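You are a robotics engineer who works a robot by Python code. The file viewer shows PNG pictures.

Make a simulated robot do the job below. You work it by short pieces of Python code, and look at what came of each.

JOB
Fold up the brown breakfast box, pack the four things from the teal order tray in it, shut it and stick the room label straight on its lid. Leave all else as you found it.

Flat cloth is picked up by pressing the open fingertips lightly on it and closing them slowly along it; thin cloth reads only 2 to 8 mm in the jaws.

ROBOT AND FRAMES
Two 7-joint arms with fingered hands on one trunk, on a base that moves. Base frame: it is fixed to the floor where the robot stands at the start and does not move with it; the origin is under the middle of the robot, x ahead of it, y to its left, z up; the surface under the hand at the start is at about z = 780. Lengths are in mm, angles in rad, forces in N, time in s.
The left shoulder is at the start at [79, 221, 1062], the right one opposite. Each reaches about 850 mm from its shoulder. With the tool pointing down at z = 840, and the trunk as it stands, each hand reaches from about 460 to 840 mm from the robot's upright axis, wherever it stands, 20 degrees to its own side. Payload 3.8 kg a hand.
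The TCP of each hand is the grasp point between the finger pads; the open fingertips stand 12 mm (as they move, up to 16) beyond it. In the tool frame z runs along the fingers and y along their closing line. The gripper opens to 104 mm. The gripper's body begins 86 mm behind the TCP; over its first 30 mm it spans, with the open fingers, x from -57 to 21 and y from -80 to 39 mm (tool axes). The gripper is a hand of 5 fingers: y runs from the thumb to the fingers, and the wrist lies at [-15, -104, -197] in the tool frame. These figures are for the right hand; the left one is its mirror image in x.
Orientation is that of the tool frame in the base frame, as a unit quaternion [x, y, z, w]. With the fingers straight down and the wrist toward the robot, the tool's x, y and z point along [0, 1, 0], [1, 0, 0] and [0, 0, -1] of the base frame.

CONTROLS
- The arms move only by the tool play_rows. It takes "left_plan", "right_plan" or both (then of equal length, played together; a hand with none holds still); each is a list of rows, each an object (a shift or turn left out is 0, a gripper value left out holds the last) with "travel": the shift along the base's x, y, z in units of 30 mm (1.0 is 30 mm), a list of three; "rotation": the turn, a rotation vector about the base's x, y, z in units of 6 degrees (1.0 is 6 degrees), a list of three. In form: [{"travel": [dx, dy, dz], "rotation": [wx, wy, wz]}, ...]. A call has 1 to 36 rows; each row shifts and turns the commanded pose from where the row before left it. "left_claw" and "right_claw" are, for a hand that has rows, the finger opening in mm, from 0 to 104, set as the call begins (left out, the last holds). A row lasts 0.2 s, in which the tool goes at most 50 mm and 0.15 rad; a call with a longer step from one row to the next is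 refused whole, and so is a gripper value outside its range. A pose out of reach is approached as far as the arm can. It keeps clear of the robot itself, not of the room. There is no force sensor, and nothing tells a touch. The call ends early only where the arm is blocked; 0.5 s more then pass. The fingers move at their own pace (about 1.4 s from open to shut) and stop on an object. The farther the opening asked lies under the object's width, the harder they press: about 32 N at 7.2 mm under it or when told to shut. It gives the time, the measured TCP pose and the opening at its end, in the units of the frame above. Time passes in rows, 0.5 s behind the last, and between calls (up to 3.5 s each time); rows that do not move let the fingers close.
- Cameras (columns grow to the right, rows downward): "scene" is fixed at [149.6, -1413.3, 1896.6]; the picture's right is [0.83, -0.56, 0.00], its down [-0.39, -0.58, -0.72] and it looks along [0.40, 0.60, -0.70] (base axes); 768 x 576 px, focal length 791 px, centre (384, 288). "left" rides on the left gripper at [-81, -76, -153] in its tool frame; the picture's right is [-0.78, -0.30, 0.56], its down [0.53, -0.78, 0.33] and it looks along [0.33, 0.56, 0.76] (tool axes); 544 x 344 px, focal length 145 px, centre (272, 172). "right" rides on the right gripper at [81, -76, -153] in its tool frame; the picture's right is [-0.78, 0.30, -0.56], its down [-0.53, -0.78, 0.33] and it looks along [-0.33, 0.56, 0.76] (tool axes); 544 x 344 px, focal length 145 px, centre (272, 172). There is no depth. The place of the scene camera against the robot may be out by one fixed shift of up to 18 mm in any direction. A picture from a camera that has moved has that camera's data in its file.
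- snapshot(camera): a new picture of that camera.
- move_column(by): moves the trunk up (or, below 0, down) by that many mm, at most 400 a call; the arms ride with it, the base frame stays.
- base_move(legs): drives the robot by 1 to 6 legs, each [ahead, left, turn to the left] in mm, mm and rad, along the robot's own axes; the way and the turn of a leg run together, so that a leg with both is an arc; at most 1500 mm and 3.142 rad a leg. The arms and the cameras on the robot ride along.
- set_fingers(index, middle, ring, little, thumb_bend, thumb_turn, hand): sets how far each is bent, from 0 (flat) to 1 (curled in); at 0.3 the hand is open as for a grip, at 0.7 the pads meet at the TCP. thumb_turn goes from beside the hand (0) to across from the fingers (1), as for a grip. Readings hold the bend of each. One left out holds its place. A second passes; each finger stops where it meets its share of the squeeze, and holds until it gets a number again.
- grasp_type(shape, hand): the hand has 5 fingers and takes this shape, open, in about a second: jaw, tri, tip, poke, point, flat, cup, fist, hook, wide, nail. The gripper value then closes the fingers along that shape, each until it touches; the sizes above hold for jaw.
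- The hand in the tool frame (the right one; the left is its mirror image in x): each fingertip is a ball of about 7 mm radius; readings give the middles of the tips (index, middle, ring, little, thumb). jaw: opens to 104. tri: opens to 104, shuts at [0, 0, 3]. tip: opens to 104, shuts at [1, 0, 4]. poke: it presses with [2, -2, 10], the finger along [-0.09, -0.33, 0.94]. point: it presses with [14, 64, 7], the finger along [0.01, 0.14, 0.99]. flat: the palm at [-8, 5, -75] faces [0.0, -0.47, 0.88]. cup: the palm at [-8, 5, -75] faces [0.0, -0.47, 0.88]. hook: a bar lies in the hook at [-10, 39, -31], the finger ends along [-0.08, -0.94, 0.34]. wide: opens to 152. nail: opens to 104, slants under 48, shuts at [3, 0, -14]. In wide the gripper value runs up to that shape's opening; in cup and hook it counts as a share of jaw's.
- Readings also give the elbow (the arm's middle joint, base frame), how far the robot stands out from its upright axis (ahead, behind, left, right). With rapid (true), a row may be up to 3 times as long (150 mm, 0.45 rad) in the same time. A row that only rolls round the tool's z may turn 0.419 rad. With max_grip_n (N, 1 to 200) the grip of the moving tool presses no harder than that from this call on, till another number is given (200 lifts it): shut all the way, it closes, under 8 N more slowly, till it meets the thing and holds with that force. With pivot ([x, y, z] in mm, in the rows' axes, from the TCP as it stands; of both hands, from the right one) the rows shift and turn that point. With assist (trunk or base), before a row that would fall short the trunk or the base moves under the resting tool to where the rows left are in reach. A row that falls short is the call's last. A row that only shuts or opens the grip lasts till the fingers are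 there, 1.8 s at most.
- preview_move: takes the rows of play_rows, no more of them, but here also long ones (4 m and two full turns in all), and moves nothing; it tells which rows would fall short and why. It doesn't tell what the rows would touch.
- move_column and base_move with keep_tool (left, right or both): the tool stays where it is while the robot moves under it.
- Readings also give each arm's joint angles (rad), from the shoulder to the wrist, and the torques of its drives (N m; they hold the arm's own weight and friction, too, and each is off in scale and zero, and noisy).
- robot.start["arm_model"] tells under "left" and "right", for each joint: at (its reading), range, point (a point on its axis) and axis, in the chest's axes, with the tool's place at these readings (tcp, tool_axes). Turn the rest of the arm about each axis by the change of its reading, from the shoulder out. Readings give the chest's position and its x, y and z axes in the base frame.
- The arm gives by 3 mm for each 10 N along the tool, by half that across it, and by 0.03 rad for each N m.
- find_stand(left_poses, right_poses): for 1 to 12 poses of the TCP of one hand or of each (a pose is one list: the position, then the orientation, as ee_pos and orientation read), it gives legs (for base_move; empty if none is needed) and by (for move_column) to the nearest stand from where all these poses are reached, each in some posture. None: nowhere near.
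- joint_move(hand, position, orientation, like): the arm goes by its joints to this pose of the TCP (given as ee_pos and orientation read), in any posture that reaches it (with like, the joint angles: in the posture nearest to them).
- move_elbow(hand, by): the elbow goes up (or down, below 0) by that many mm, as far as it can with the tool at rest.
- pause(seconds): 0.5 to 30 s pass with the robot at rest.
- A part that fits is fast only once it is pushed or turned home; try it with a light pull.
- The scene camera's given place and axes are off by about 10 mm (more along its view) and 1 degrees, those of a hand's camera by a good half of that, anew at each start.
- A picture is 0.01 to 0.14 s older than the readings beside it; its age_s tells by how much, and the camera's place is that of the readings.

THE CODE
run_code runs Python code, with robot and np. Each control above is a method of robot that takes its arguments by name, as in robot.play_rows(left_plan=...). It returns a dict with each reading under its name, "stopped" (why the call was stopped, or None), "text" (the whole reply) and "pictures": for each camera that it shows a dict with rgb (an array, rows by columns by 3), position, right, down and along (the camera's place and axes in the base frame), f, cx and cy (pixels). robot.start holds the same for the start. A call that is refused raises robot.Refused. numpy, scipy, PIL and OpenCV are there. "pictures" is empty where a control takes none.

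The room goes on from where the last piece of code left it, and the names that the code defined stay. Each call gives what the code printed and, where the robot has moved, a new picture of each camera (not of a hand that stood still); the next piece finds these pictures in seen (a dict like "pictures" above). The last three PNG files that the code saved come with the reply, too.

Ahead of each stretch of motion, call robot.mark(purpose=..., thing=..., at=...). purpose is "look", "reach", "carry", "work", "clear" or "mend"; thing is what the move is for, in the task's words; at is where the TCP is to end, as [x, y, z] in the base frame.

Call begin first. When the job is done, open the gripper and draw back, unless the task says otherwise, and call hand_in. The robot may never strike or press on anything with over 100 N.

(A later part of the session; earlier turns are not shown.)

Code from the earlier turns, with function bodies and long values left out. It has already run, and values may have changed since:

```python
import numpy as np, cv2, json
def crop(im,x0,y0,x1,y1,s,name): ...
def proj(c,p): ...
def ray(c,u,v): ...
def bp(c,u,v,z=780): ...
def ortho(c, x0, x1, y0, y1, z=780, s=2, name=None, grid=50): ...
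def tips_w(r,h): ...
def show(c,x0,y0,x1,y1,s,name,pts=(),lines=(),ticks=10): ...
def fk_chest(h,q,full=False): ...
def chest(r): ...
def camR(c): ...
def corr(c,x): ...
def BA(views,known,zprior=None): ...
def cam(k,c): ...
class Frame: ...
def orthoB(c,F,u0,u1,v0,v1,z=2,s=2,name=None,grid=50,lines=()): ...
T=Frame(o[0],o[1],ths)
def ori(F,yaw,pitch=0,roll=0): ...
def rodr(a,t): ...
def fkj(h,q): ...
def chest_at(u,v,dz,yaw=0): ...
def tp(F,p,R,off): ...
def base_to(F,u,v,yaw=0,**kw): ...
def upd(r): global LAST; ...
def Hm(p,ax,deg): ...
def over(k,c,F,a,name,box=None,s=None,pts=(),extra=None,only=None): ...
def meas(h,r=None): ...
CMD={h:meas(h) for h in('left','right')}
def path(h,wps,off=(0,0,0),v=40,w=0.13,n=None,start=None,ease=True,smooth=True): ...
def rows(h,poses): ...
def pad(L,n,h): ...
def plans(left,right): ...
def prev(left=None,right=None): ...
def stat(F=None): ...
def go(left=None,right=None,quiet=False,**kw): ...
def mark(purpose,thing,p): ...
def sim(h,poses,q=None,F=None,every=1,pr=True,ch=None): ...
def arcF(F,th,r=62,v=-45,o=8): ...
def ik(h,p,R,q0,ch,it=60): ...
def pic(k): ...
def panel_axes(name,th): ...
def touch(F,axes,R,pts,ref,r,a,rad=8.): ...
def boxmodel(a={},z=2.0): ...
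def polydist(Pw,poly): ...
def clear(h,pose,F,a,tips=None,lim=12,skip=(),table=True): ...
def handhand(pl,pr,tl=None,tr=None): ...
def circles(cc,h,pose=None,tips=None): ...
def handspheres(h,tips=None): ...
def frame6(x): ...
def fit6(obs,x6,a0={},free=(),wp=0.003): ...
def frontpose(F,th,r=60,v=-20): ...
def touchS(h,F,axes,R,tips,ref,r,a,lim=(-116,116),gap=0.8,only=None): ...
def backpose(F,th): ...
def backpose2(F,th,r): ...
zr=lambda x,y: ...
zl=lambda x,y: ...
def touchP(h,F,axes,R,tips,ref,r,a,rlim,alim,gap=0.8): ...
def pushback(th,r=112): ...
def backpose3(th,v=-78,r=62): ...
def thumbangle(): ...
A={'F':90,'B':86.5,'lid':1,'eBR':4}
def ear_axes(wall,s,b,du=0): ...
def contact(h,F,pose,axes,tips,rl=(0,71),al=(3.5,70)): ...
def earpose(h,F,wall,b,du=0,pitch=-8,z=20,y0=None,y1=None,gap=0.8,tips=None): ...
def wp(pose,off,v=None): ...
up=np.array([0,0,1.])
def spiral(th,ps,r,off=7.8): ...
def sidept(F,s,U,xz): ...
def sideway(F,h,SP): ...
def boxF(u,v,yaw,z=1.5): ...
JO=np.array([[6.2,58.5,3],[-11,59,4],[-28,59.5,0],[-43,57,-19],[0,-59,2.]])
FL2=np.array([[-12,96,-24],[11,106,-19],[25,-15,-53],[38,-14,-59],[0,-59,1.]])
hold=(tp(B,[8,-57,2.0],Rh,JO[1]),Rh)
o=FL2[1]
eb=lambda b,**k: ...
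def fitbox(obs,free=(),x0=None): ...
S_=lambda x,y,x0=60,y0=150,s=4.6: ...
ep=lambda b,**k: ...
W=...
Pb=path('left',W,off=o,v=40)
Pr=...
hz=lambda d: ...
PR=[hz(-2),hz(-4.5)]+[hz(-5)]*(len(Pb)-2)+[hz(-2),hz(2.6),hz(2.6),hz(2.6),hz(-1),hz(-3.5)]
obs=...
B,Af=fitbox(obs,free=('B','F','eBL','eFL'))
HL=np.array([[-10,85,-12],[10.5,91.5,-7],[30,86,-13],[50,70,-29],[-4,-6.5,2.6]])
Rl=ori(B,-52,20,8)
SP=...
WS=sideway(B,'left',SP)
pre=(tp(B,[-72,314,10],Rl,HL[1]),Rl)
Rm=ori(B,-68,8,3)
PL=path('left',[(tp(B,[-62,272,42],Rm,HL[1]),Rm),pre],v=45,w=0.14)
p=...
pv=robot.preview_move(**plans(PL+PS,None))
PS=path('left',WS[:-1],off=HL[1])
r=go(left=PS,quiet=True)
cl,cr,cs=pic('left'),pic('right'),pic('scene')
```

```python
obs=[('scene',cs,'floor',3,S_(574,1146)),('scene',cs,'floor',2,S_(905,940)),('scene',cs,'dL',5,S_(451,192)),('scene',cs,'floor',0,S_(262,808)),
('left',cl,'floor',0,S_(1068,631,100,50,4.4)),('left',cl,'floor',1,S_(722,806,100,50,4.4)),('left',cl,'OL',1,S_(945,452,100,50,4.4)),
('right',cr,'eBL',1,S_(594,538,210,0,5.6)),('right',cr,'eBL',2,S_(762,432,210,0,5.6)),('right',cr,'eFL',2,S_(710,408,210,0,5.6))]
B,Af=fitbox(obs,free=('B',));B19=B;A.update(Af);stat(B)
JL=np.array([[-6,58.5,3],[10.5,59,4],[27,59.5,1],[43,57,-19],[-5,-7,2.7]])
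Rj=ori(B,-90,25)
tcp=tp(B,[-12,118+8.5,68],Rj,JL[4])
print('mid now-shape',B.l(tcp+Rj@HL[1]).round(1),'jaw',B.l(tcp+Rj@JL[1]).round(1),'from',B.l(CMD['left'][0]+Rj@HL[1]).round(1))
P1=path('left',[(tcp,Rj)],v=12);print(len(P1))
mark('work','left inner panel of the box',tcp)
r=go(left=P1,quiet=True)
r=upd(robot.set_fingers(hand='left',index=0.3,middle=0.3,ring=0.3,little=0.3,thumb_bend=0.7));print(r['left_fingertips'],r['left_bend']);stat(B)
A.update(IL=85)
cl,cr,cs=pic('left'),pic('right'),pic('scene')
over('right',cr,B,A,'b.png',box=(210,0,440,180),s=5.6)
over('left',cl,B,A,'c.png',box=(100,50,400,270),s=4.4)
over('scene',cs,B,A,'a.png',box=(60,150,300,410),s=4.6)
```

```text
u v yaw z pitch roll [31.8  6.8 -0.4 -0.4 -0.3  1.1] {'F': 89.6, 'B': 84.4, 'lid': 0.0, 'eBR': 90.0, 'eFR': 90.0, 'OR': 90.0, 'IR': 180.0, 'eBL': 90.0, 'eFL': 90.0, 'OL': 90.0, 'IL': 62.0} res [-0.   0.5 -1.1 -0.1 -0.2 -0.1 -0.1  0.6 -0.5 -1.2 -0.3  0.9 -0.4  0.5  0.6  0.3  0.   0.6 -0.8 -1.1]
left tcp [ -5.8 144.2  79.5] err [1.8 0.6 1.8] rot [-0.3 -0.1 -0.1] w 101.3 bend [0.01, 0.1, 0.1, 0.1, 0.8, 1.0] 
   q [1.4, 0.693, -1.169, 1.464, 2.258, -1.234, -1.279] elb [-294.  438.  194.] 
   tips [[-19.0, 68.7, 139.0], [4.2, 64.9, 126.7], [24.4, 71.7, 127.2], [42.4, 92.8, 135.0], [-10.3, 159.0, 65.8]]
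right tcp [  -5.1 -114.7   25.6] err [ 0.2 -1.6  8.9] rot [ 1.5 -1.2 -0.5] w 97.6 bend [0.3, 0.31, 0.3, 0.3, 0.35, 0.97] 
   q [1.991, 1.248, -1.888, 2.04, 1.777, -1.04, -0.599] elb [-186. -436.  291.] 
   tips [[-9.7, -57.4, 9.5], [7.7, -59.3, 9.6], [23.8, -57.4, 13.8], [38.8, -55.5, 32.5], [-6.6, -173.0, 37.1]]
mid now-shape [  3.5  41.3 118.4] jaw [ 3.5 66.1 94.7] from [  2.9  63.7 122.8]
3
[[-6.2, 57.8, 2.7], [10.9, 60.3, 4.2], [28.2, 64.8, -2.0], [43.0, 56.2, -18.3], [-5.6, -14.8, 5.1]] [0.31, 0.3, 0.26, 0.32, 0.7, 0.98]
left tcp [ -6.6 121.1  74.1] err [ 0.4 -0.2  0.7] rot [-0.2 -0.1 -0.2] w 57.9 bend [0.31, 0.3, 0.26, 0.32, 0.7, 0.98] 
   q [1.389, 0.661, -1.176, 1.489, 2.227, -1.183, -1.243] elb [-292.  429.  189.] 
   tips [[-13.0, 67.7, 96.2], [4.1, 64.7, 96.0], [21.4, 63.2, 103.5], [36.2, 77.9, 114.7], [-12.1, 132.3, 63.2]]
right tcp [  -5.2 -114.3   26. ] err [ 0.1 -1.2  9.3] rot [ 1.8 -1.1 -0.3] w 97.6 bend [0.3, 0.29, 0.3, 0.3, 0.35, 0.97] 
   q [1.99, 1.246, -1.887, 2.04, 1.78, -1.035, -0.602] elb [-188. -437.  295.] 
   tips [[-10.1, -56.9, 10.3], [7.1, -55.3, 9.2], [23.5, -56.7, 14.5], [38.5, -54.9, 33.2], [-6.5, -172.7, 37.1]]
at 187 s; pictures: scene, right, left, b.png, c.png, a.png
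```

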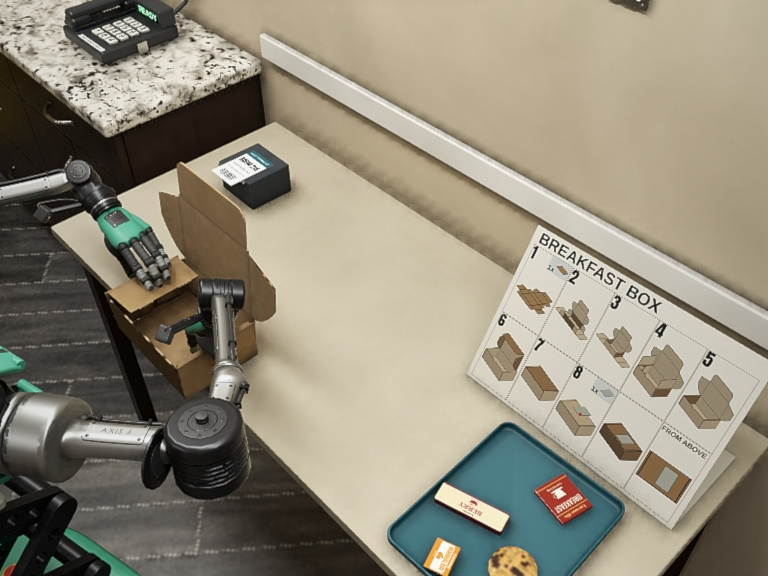

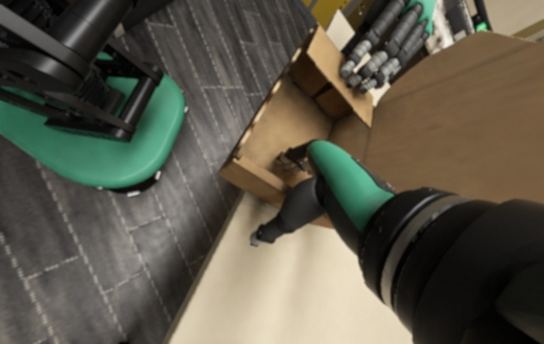

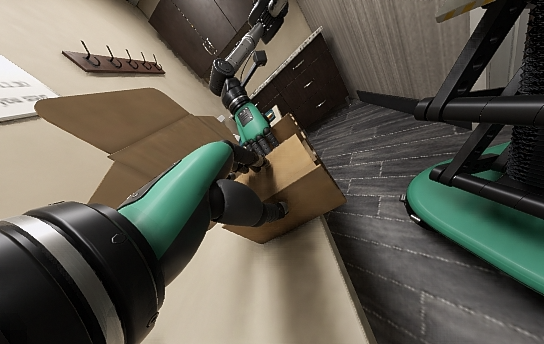

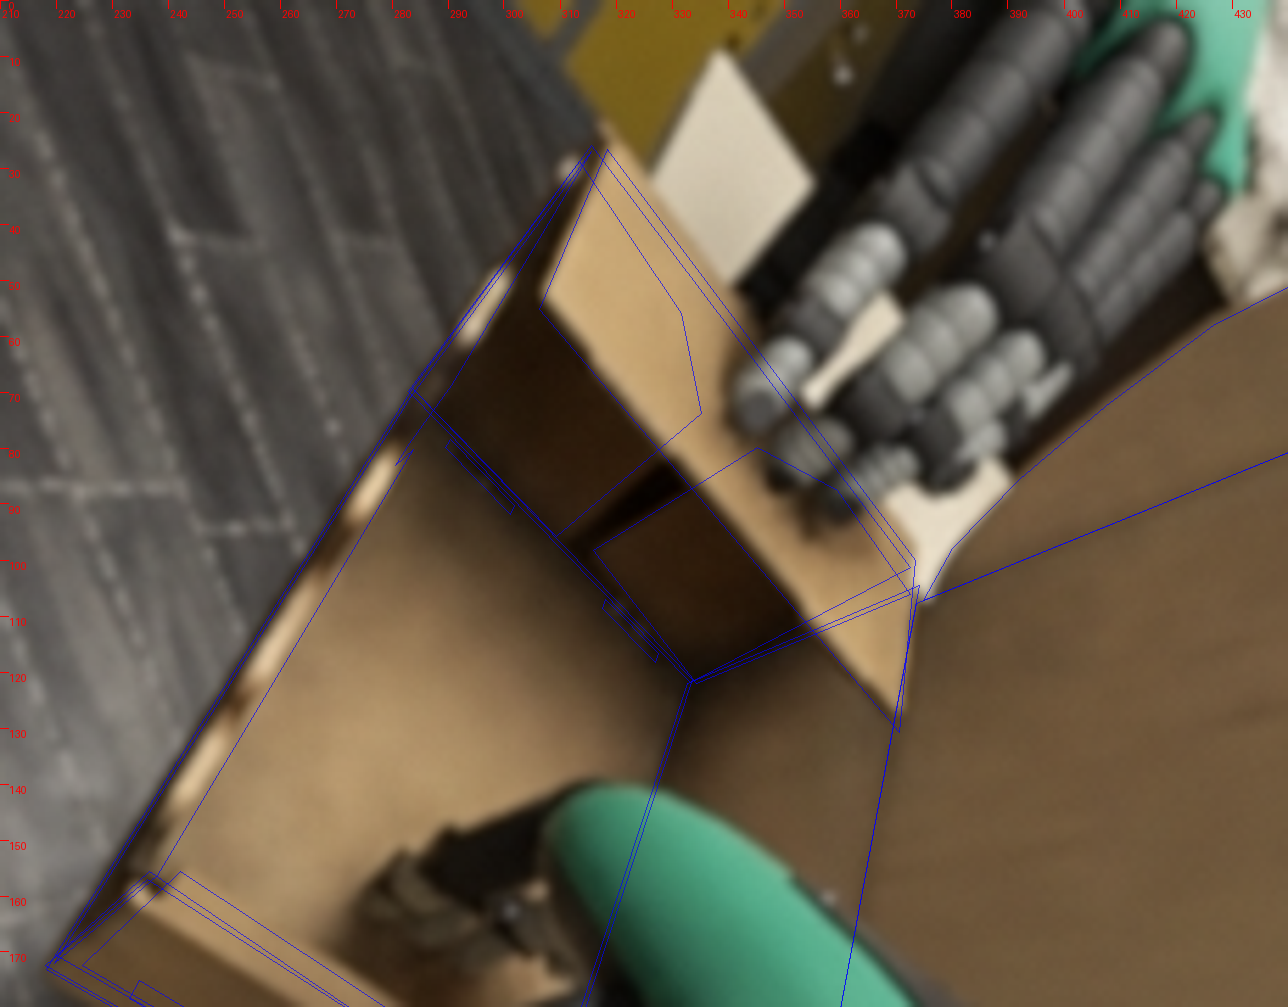

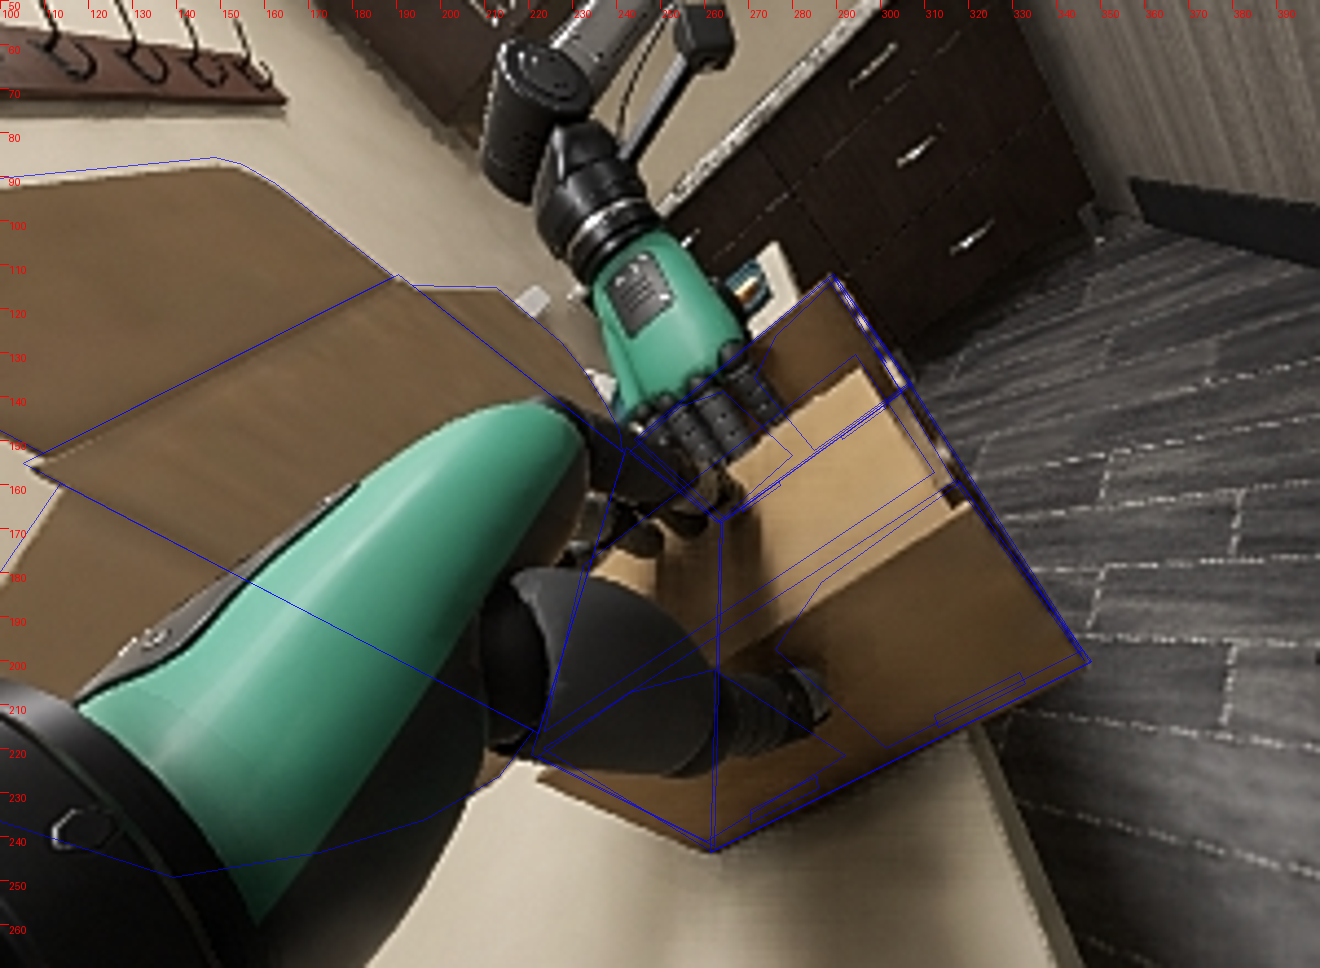

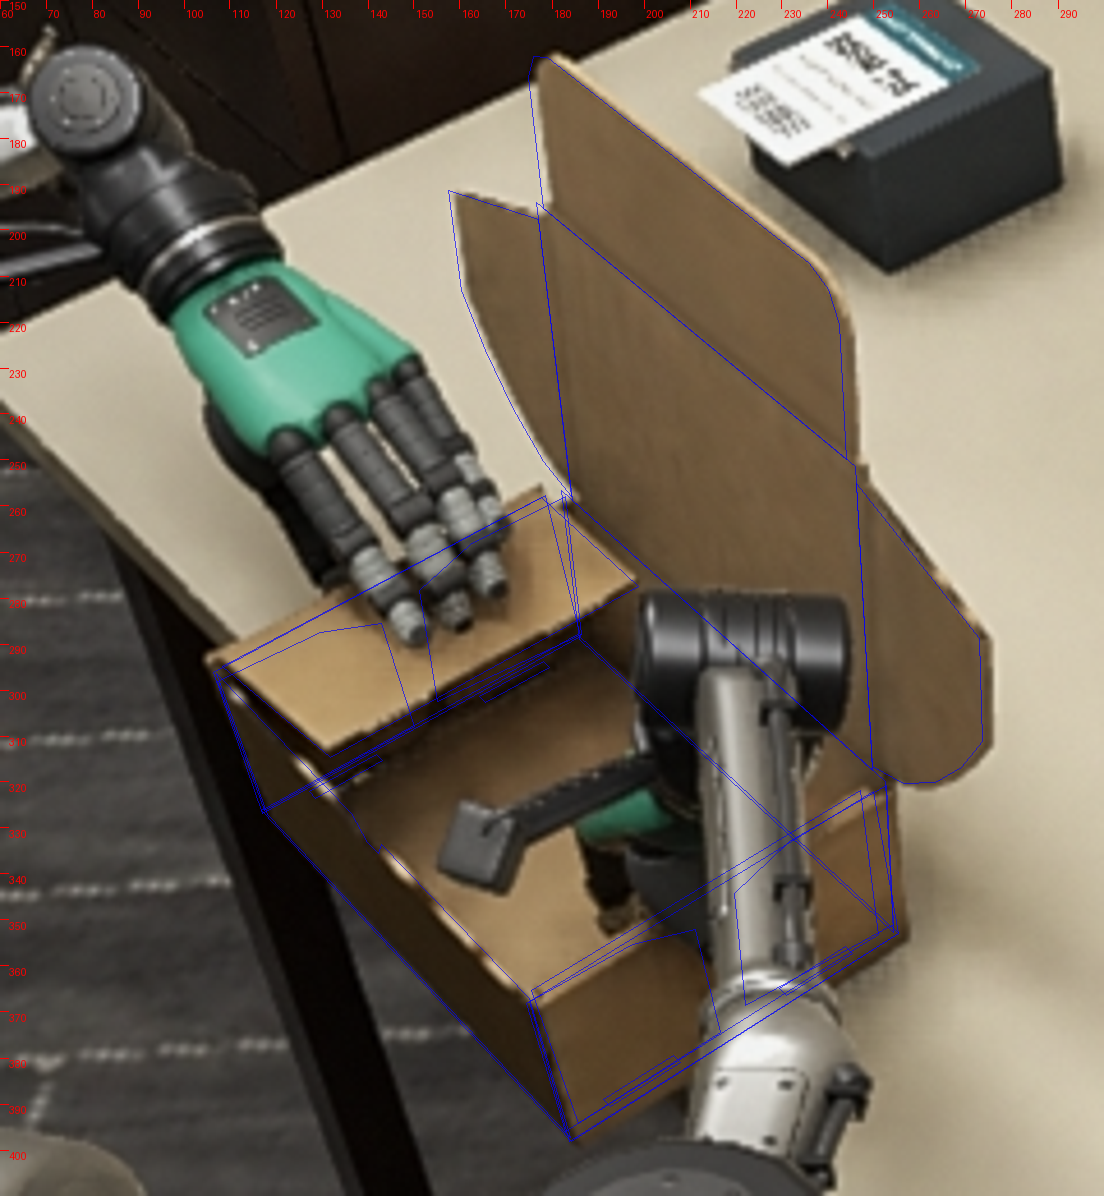

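```python
th=np.array([-5.6,-13.5,4.5]);c0=B.l(CMD['left'][0]+CMD['left'][1]@th);print(c0.round(1))
P1=path('left',[(B.w([c0[0],128,52]),ori(B,-90,19)),(B.w([c0[0],126,28]),ori(B,-90,6))],off=th,v=8,w=0.07);print(len(P1))
pv=robot.preview_move(**plans(P1,None));assert 'every row is in reach' in pv['text'],pv['text']
print(B.l(P1[-1][0]).round(1),clear('left',P1[-1],B,dict(A,IL=142),lim=15),handhand(P1[-1],CMD['right']))
mark('work','left inner panel of the box',P1[-1][0])
r=go(left=P1,quiet=True);stat(B);print(r['left_fingertips'])
A.update(IL=142)
cl,cr,cs=pic('left'),pic('right'),pic('scene')
over('right',cr,B,A,'b.png',box=(210,0,440,180),s=5.6)
over('left',cl,B,A,'c.png',box=(100,50,400,270),s=4.4)
over('scene',cs,B,A,'a.png',box=(60,150,300,410),s=4.6)
```

```text
[-12.6 131.6  63.6]
6
[ -7.  113.   33.9] thT/OL:0 thT/eFL:3 th/OL:4 th/eFL:6 idxT/IL:7 midT/IL:9 idx/IL:13 ringT/mid:76
left tcp [ -6.3 113.3  34.6] err [0.7 0.2 0.7] rot [-0.3  0.1 -0.4] w 47.4 bend [0.33, 0.33, 0.3, 0.31, 0.71, 1.0] 
   q [1.538, 0.588, -1.368, 1.529, 1.97, -1.166, -1.033] elb [-265.  417.  218.] 
   tips [[-12.8, 59.7, 36.8], [4.1, 58.5, 34.6], [20.6, 54.0, 41.1], [36.3, 59.1, 58.9], [-8.0, 121.2, 31.2]]
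right tcp [  -5.5 -113.8   25.8] err [-0.2 -0.6  9.1] rot [ 1.7 -1.1 -0.3] w 97.3 bend [0.3, 0.31, 0.3, 0.3, 0.35, 0.97] 
   q [1.991, 1.244, -1.887, 2.042, 1.78, -1.037, -0.6] elb [-186. -435.  293.] 
   tips [[-10.4, -56.4, 10.0], [7.2, -57.5, 9.7], [23.1, -56.2, 14.2], [38.1, -54.3, 32.8], [-6.8, -172.1, 37.1]]
[[-6.1, 53.5, 3.7], [10.8, 54.4, 6.0], [27.3, 59.5, 0.0], [43.0, 56.2, -18.3], [-1.7, -8.2, 2.5]]
at 191 s; pictures: scene, left, b.png, c.png, a.png
```

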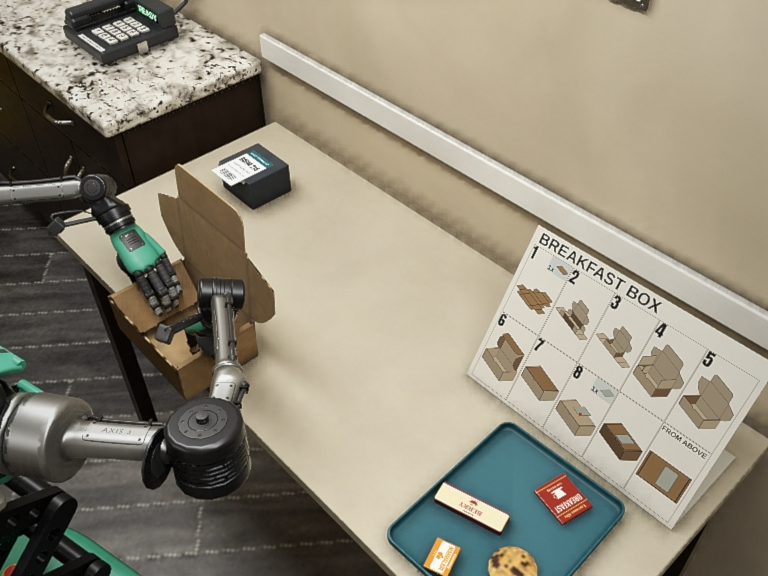

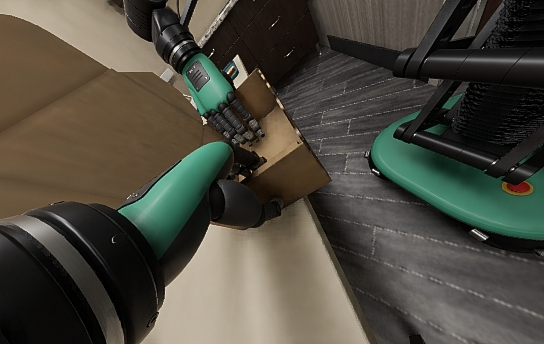

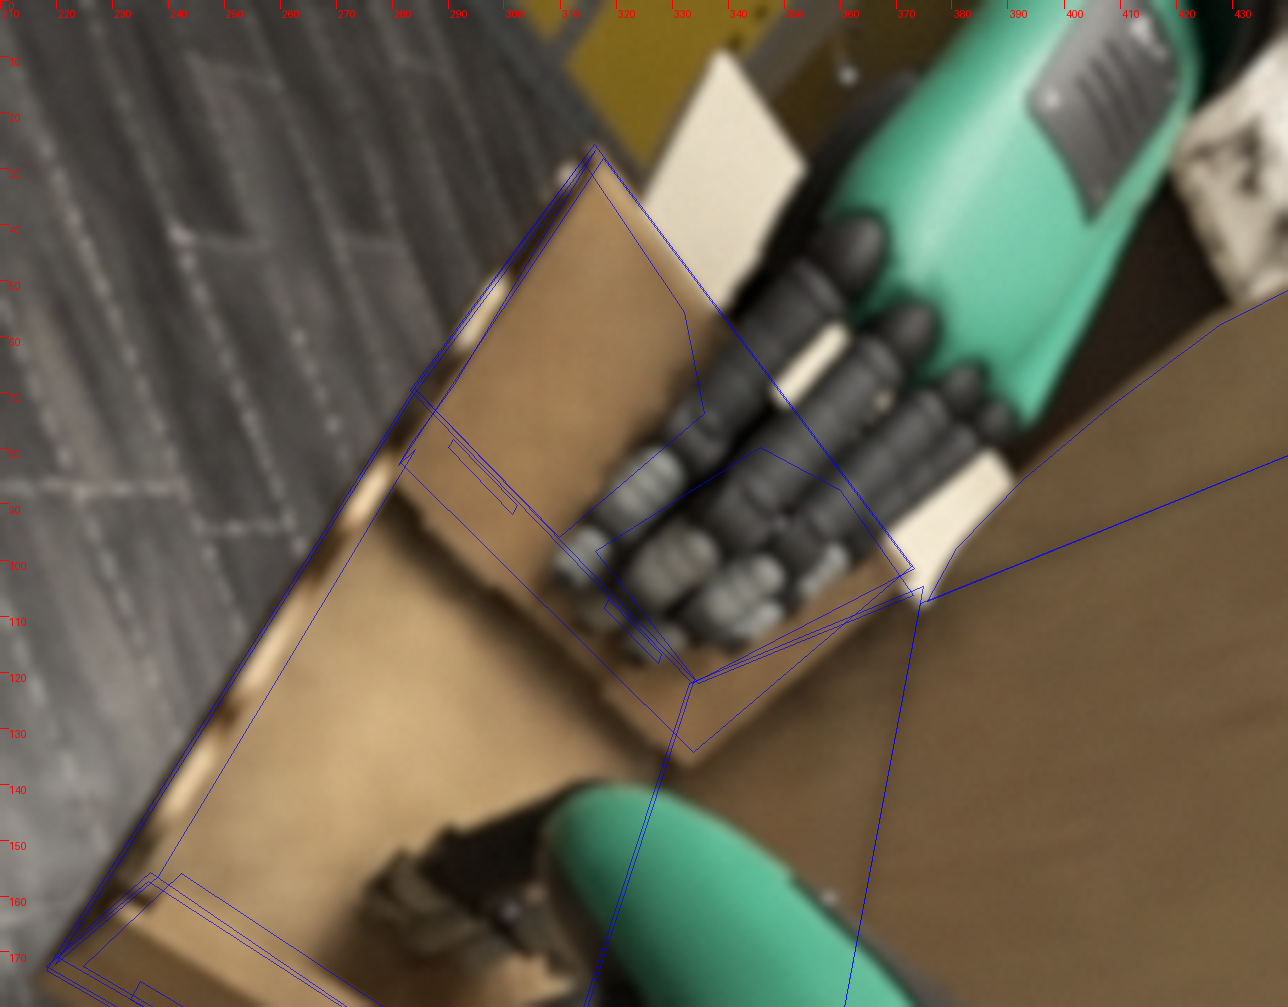

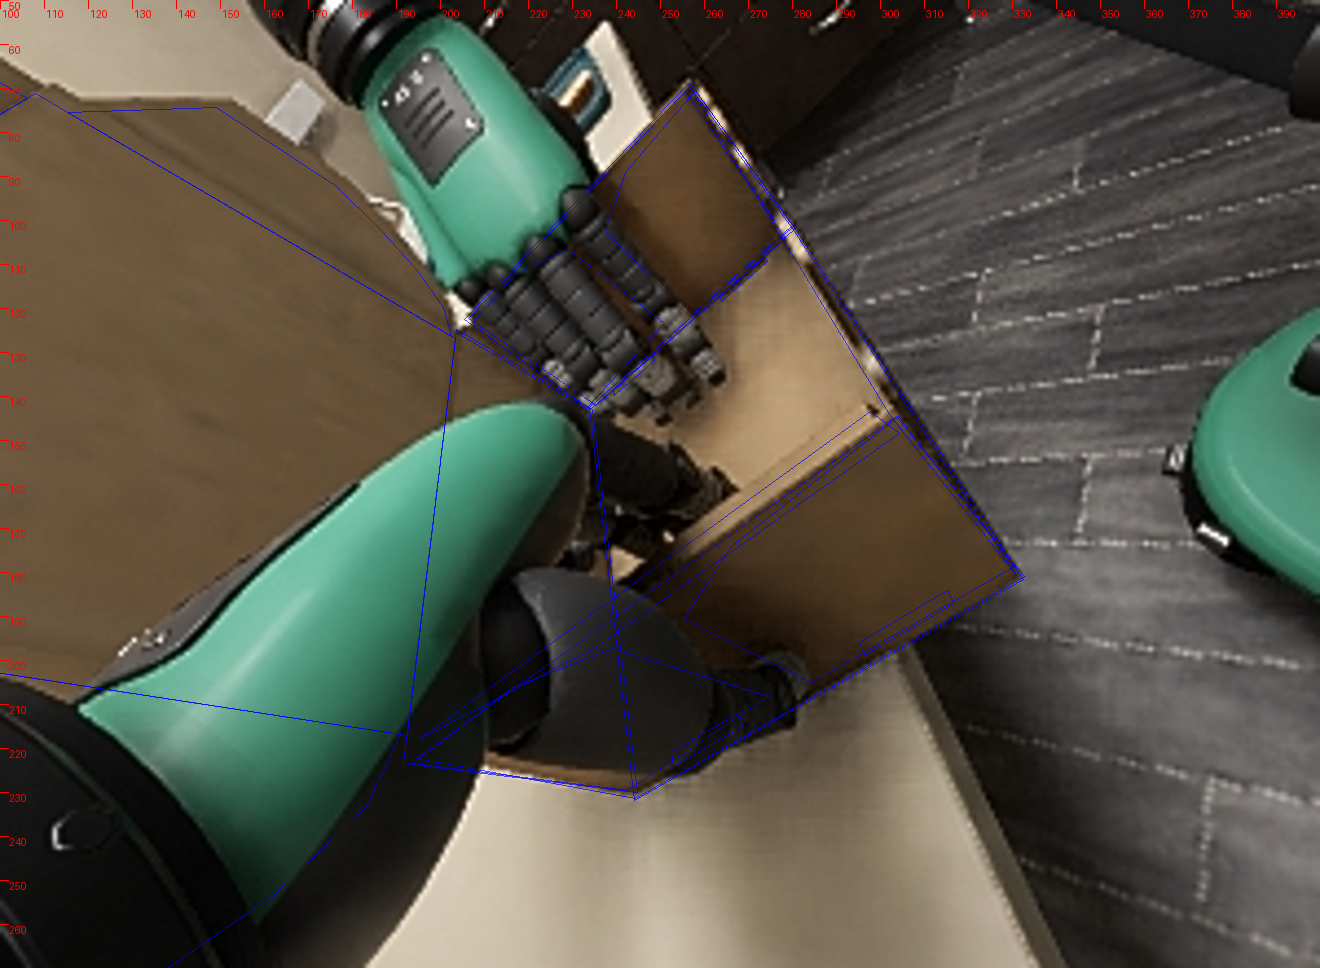

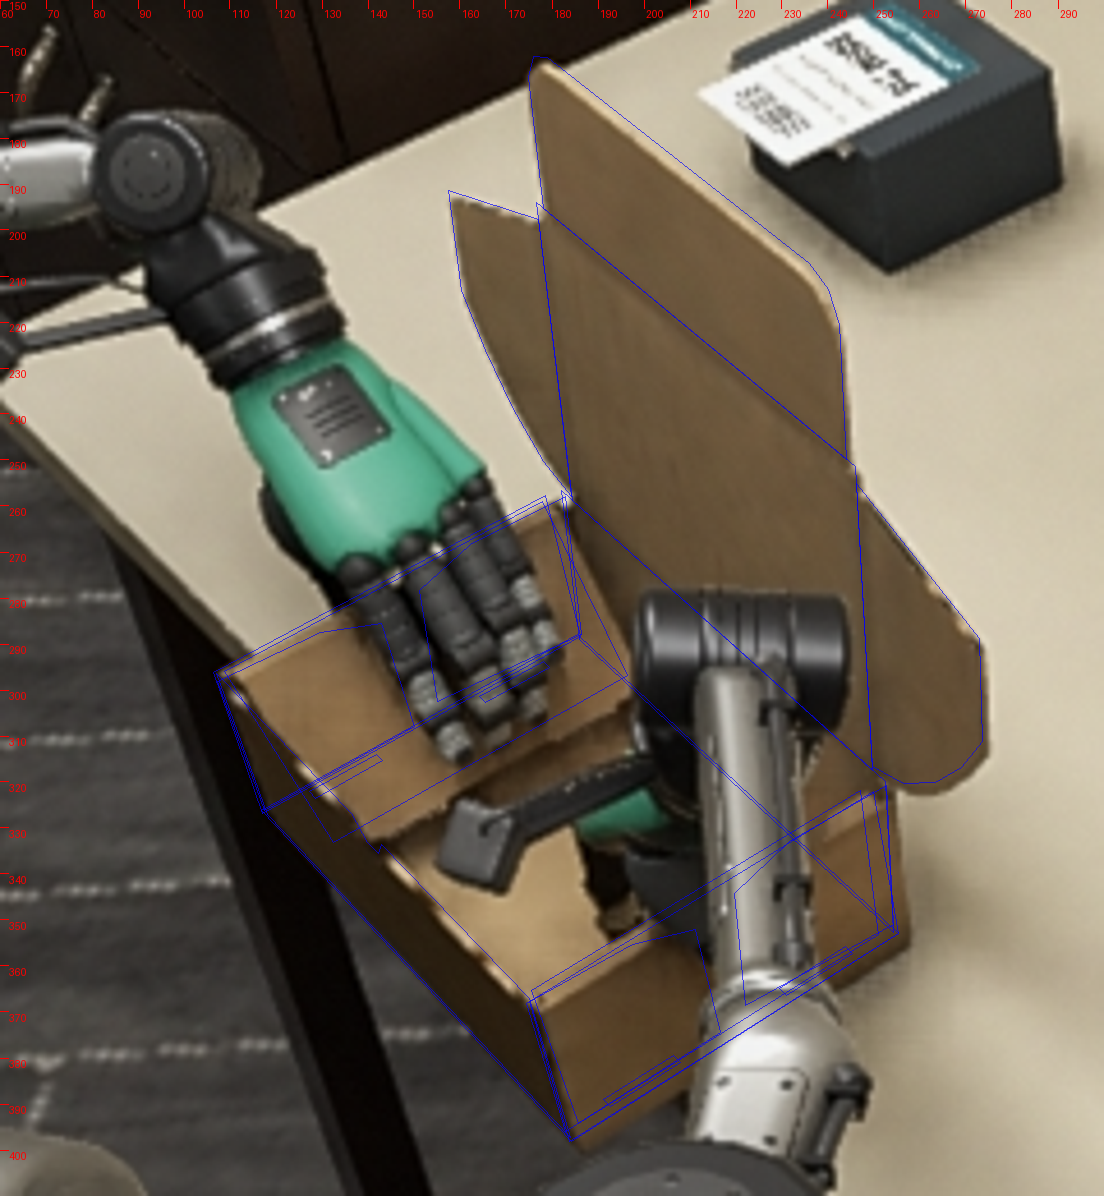

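```python
r=upd(robot.set_fingers(hand='left',index=0.72,middle=0.72,ring=0.72,little=0.72));print(r['left_fingertips'],r['left_bend'],r['left_gripper_width']);stat(B)
A.update(IL=180)
cr,cs=pic('right'),pic('scene')
show(cr,250,10,400,150,8,'b.png')
show(cs,90,230,230,370,8,'a.png')
```

```text
[[-8.3, 23.1, 6.7], [11.2, 39.9, 4.8], [31.1, 21.7, 1.0], [48.2, 21.2, -8.5], [-2.2, -7.8, 2.1]] [0.54, 0.45, 0.58, 0.56, 0.69, 1.0] 16.8
left tcp [ -7.1 111.4  35.8] err [-0.1 -1.7  1.9] rot [ 0.   0.  -1.2] w 16.8 bend [0.54, 0.45, 0.58, 0.56, 0.69, 1.0] 
   q [1.539, 0.581, -1.368, 1.52, 1.972, -1.178, -1.044] elb [-263.  417.  213.] 
   tips [[-15.9, 87.9, 31.5], [3.2, 71.0, 35.2], [23.5, 89.0, 37.0], [40.7, 90.2, 46.4], [-9.2, 119.0, 32.9]]
right tcp [  -5.9 -113.4   25.5] err [-0.6 -0.3  8.8] rot [ 1.8 -1.1 -0.2] w 97.8 bend [0.3, 0.3, 0.3, 0.3, 0.35, 0.97] 
   q [1.991, 1.248, -1.885, 2.042, 1.782, -1.037, -0.602] elb [-186. -435.  293.] 
   tips [[-10.9, -56.0, 9.8], [5.8, -57.0, 8.5], [22.7, -55.8, 14.0], [37.7, -53.9, 32.6], [-7.0, -171.8, 36.6]]
at 194 s; pictures: scene, left, b.png, a.png
```

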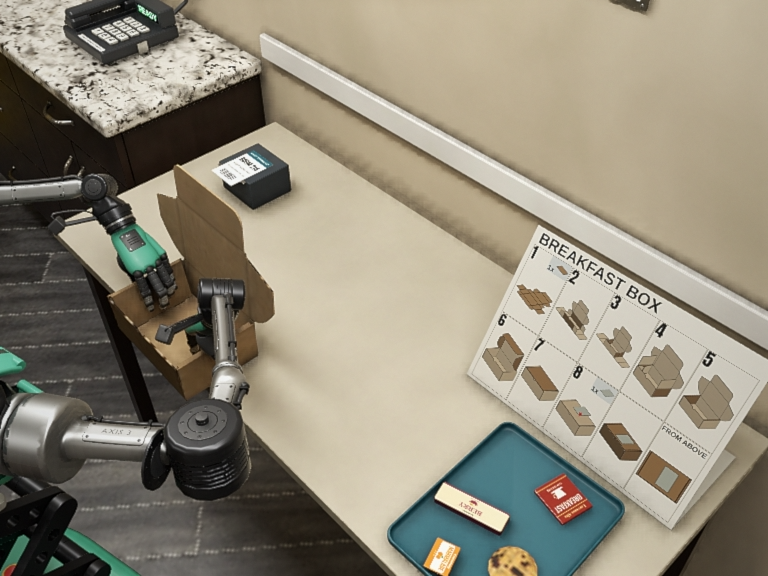

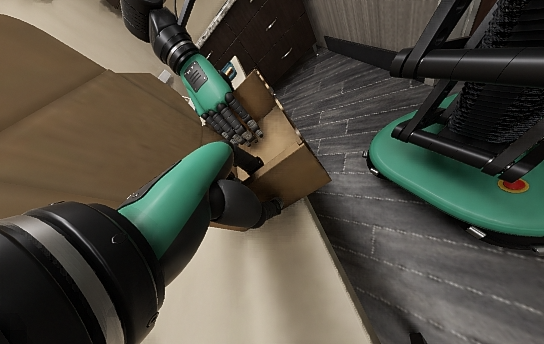

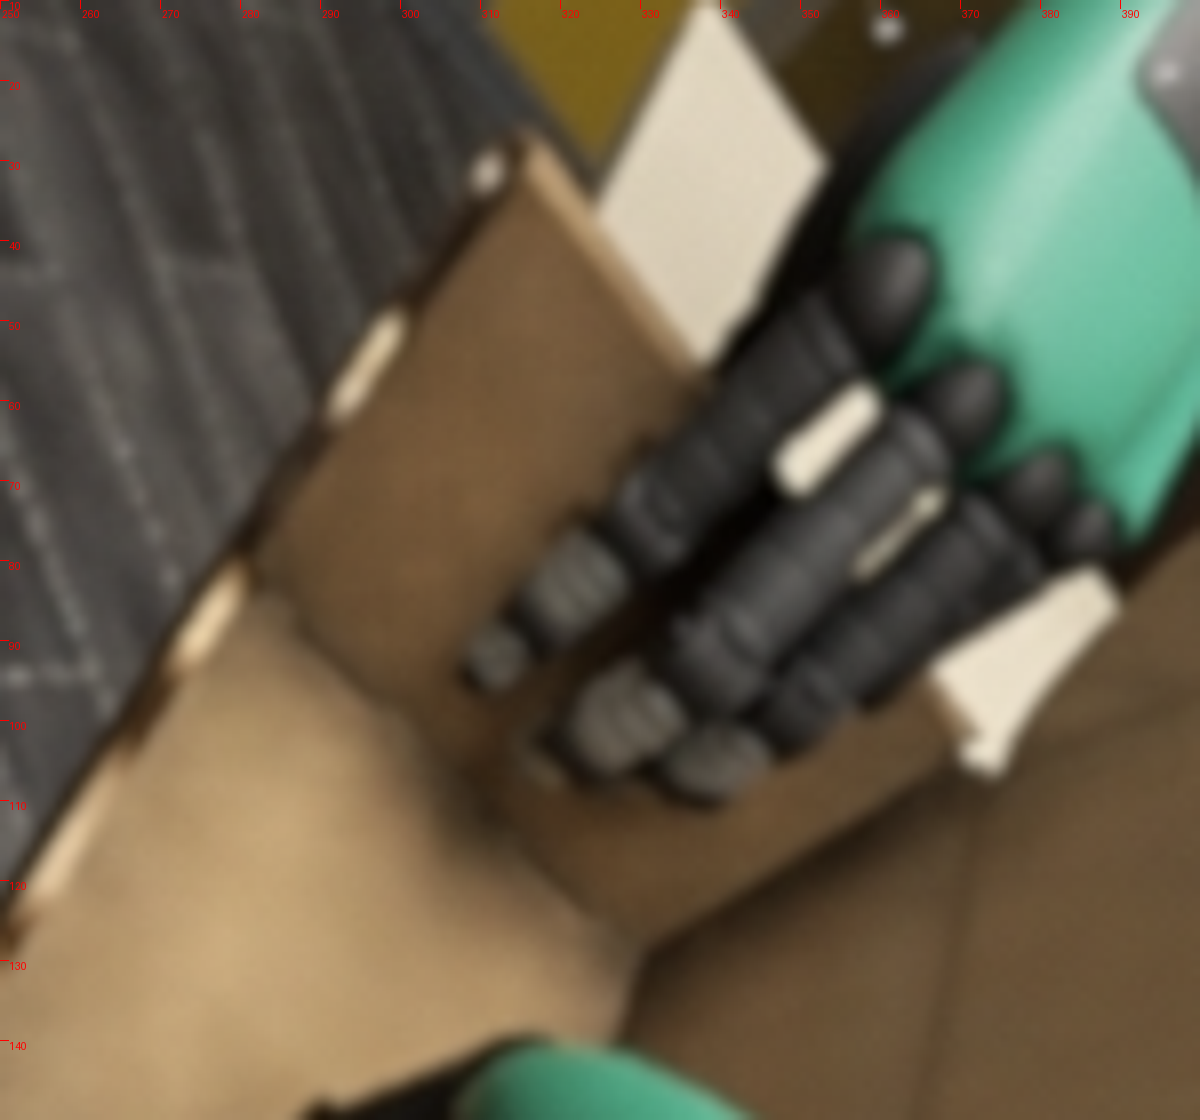

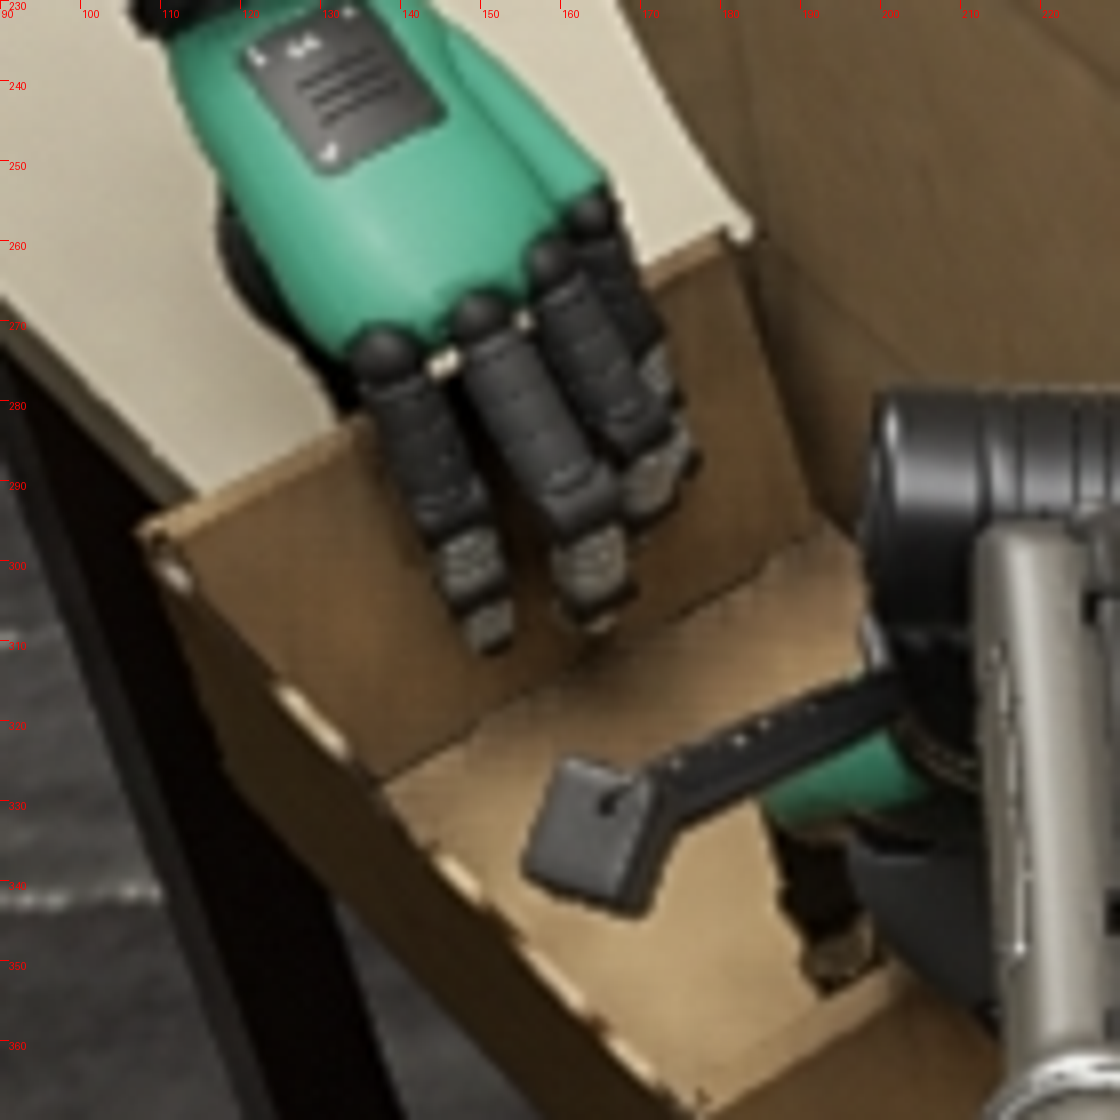

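```python
p,R=CMD['left'];dv=B.R[:,1]
P1=[(p-dv*2.5-up*2,R),(p-dv*4-up*4.5,R),(p-dv*4-up*5,R),(p-dv*4-up*5,R),(p-dv*3.5-up*5,R),(p-dv*3-up*5,R),(p-dv*3-up*5,R)]
mark('work','left inner panel tabs',P1[-1][0])
r=go(left=P1,quiet=True,left_claw=0,max_grip_n=200);print(r['left_fingertips'],r['left_bend'],r['left_gripper_width']);stat(B)
cl,cr,cs=pic('left'),pic('right'),pic('scene')
over('right',cr,B,A,'b.png',box=(210,0,440,180),s=5.6)
over('left',cl,B,A,'c.png',box=(100,50,400,270),s=4.4)
over('scene',cs,B,A,'a.png',box=(60,150,300,410),s=4.6)
print([ (k,v) for k,v in r.items() if 'robot' in k or 'stand' in k or 'chest' in k])
```

```text
[[-6.0, 10.9, 4.4], [10.5, 12.9, 4.3], [27.2, 14.6, 1.4], [47.2, 8.2, -9.7], [-1.2, -19.4, 2.9]] [0.65, 0.66, 0.64, 0.67, 0.63, 1.0] 11.8
left tcp [ -8.1 106.7  32.4] err [-1.1 -3.4  3.5] rot [-0.2 -0.3 -0.8] w 11.8 bend [0.65, 0.66, 0.64, 0.67, 0.63, 1.0] 
   q [1.534, 0.578, -1.372, 1.532, 1.96, -1.157, -1.033] elb [-264.  414.  213.] 
   tips [[-14.3, 95.4, 29.2], [2.2, 93.2, 29.6], [18.9, 91.6, 32.7], [38.9, 98.9, 43.2], [-9.0, 125.7, 27.4]]
right tcp [  -6.  -112.4   25.9] err [-0.7  0.7  9.2] rot [ 1.9 -1.1 -0.3] w 97.8 bend [0.3, 0.29, 0.3, 0.3, 0.35, 0.97] 
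   q [1.991, 1.244, -1.887, 2.042, 1.78, -1.033, -0.599] elb [-186. -435.  293.] 
   tips [[-10.9, -54.9, 10.3], [5.6, -54.0, 9.0], [22.6, -54.8, 14.5], [37.6, -53.0, 33.2], [-7.3, -170.7, 36.9]]
[('robot x, y, heading', [-96.8, -461.7, 0.398]), ('stands out', [607.0, 382.0, 428.0, 560.0]), ('chest position', [-62.6, -449.6, 1071.9]), ('chest axes', [[0.8951, 0.3749, -0.2413], [-0.3863, 0.9224, 0.0004], [0.2228, 0.0928, 0.9704]])]
at 196 s; pictures: scene, left, b.png, c.png, a.png
```

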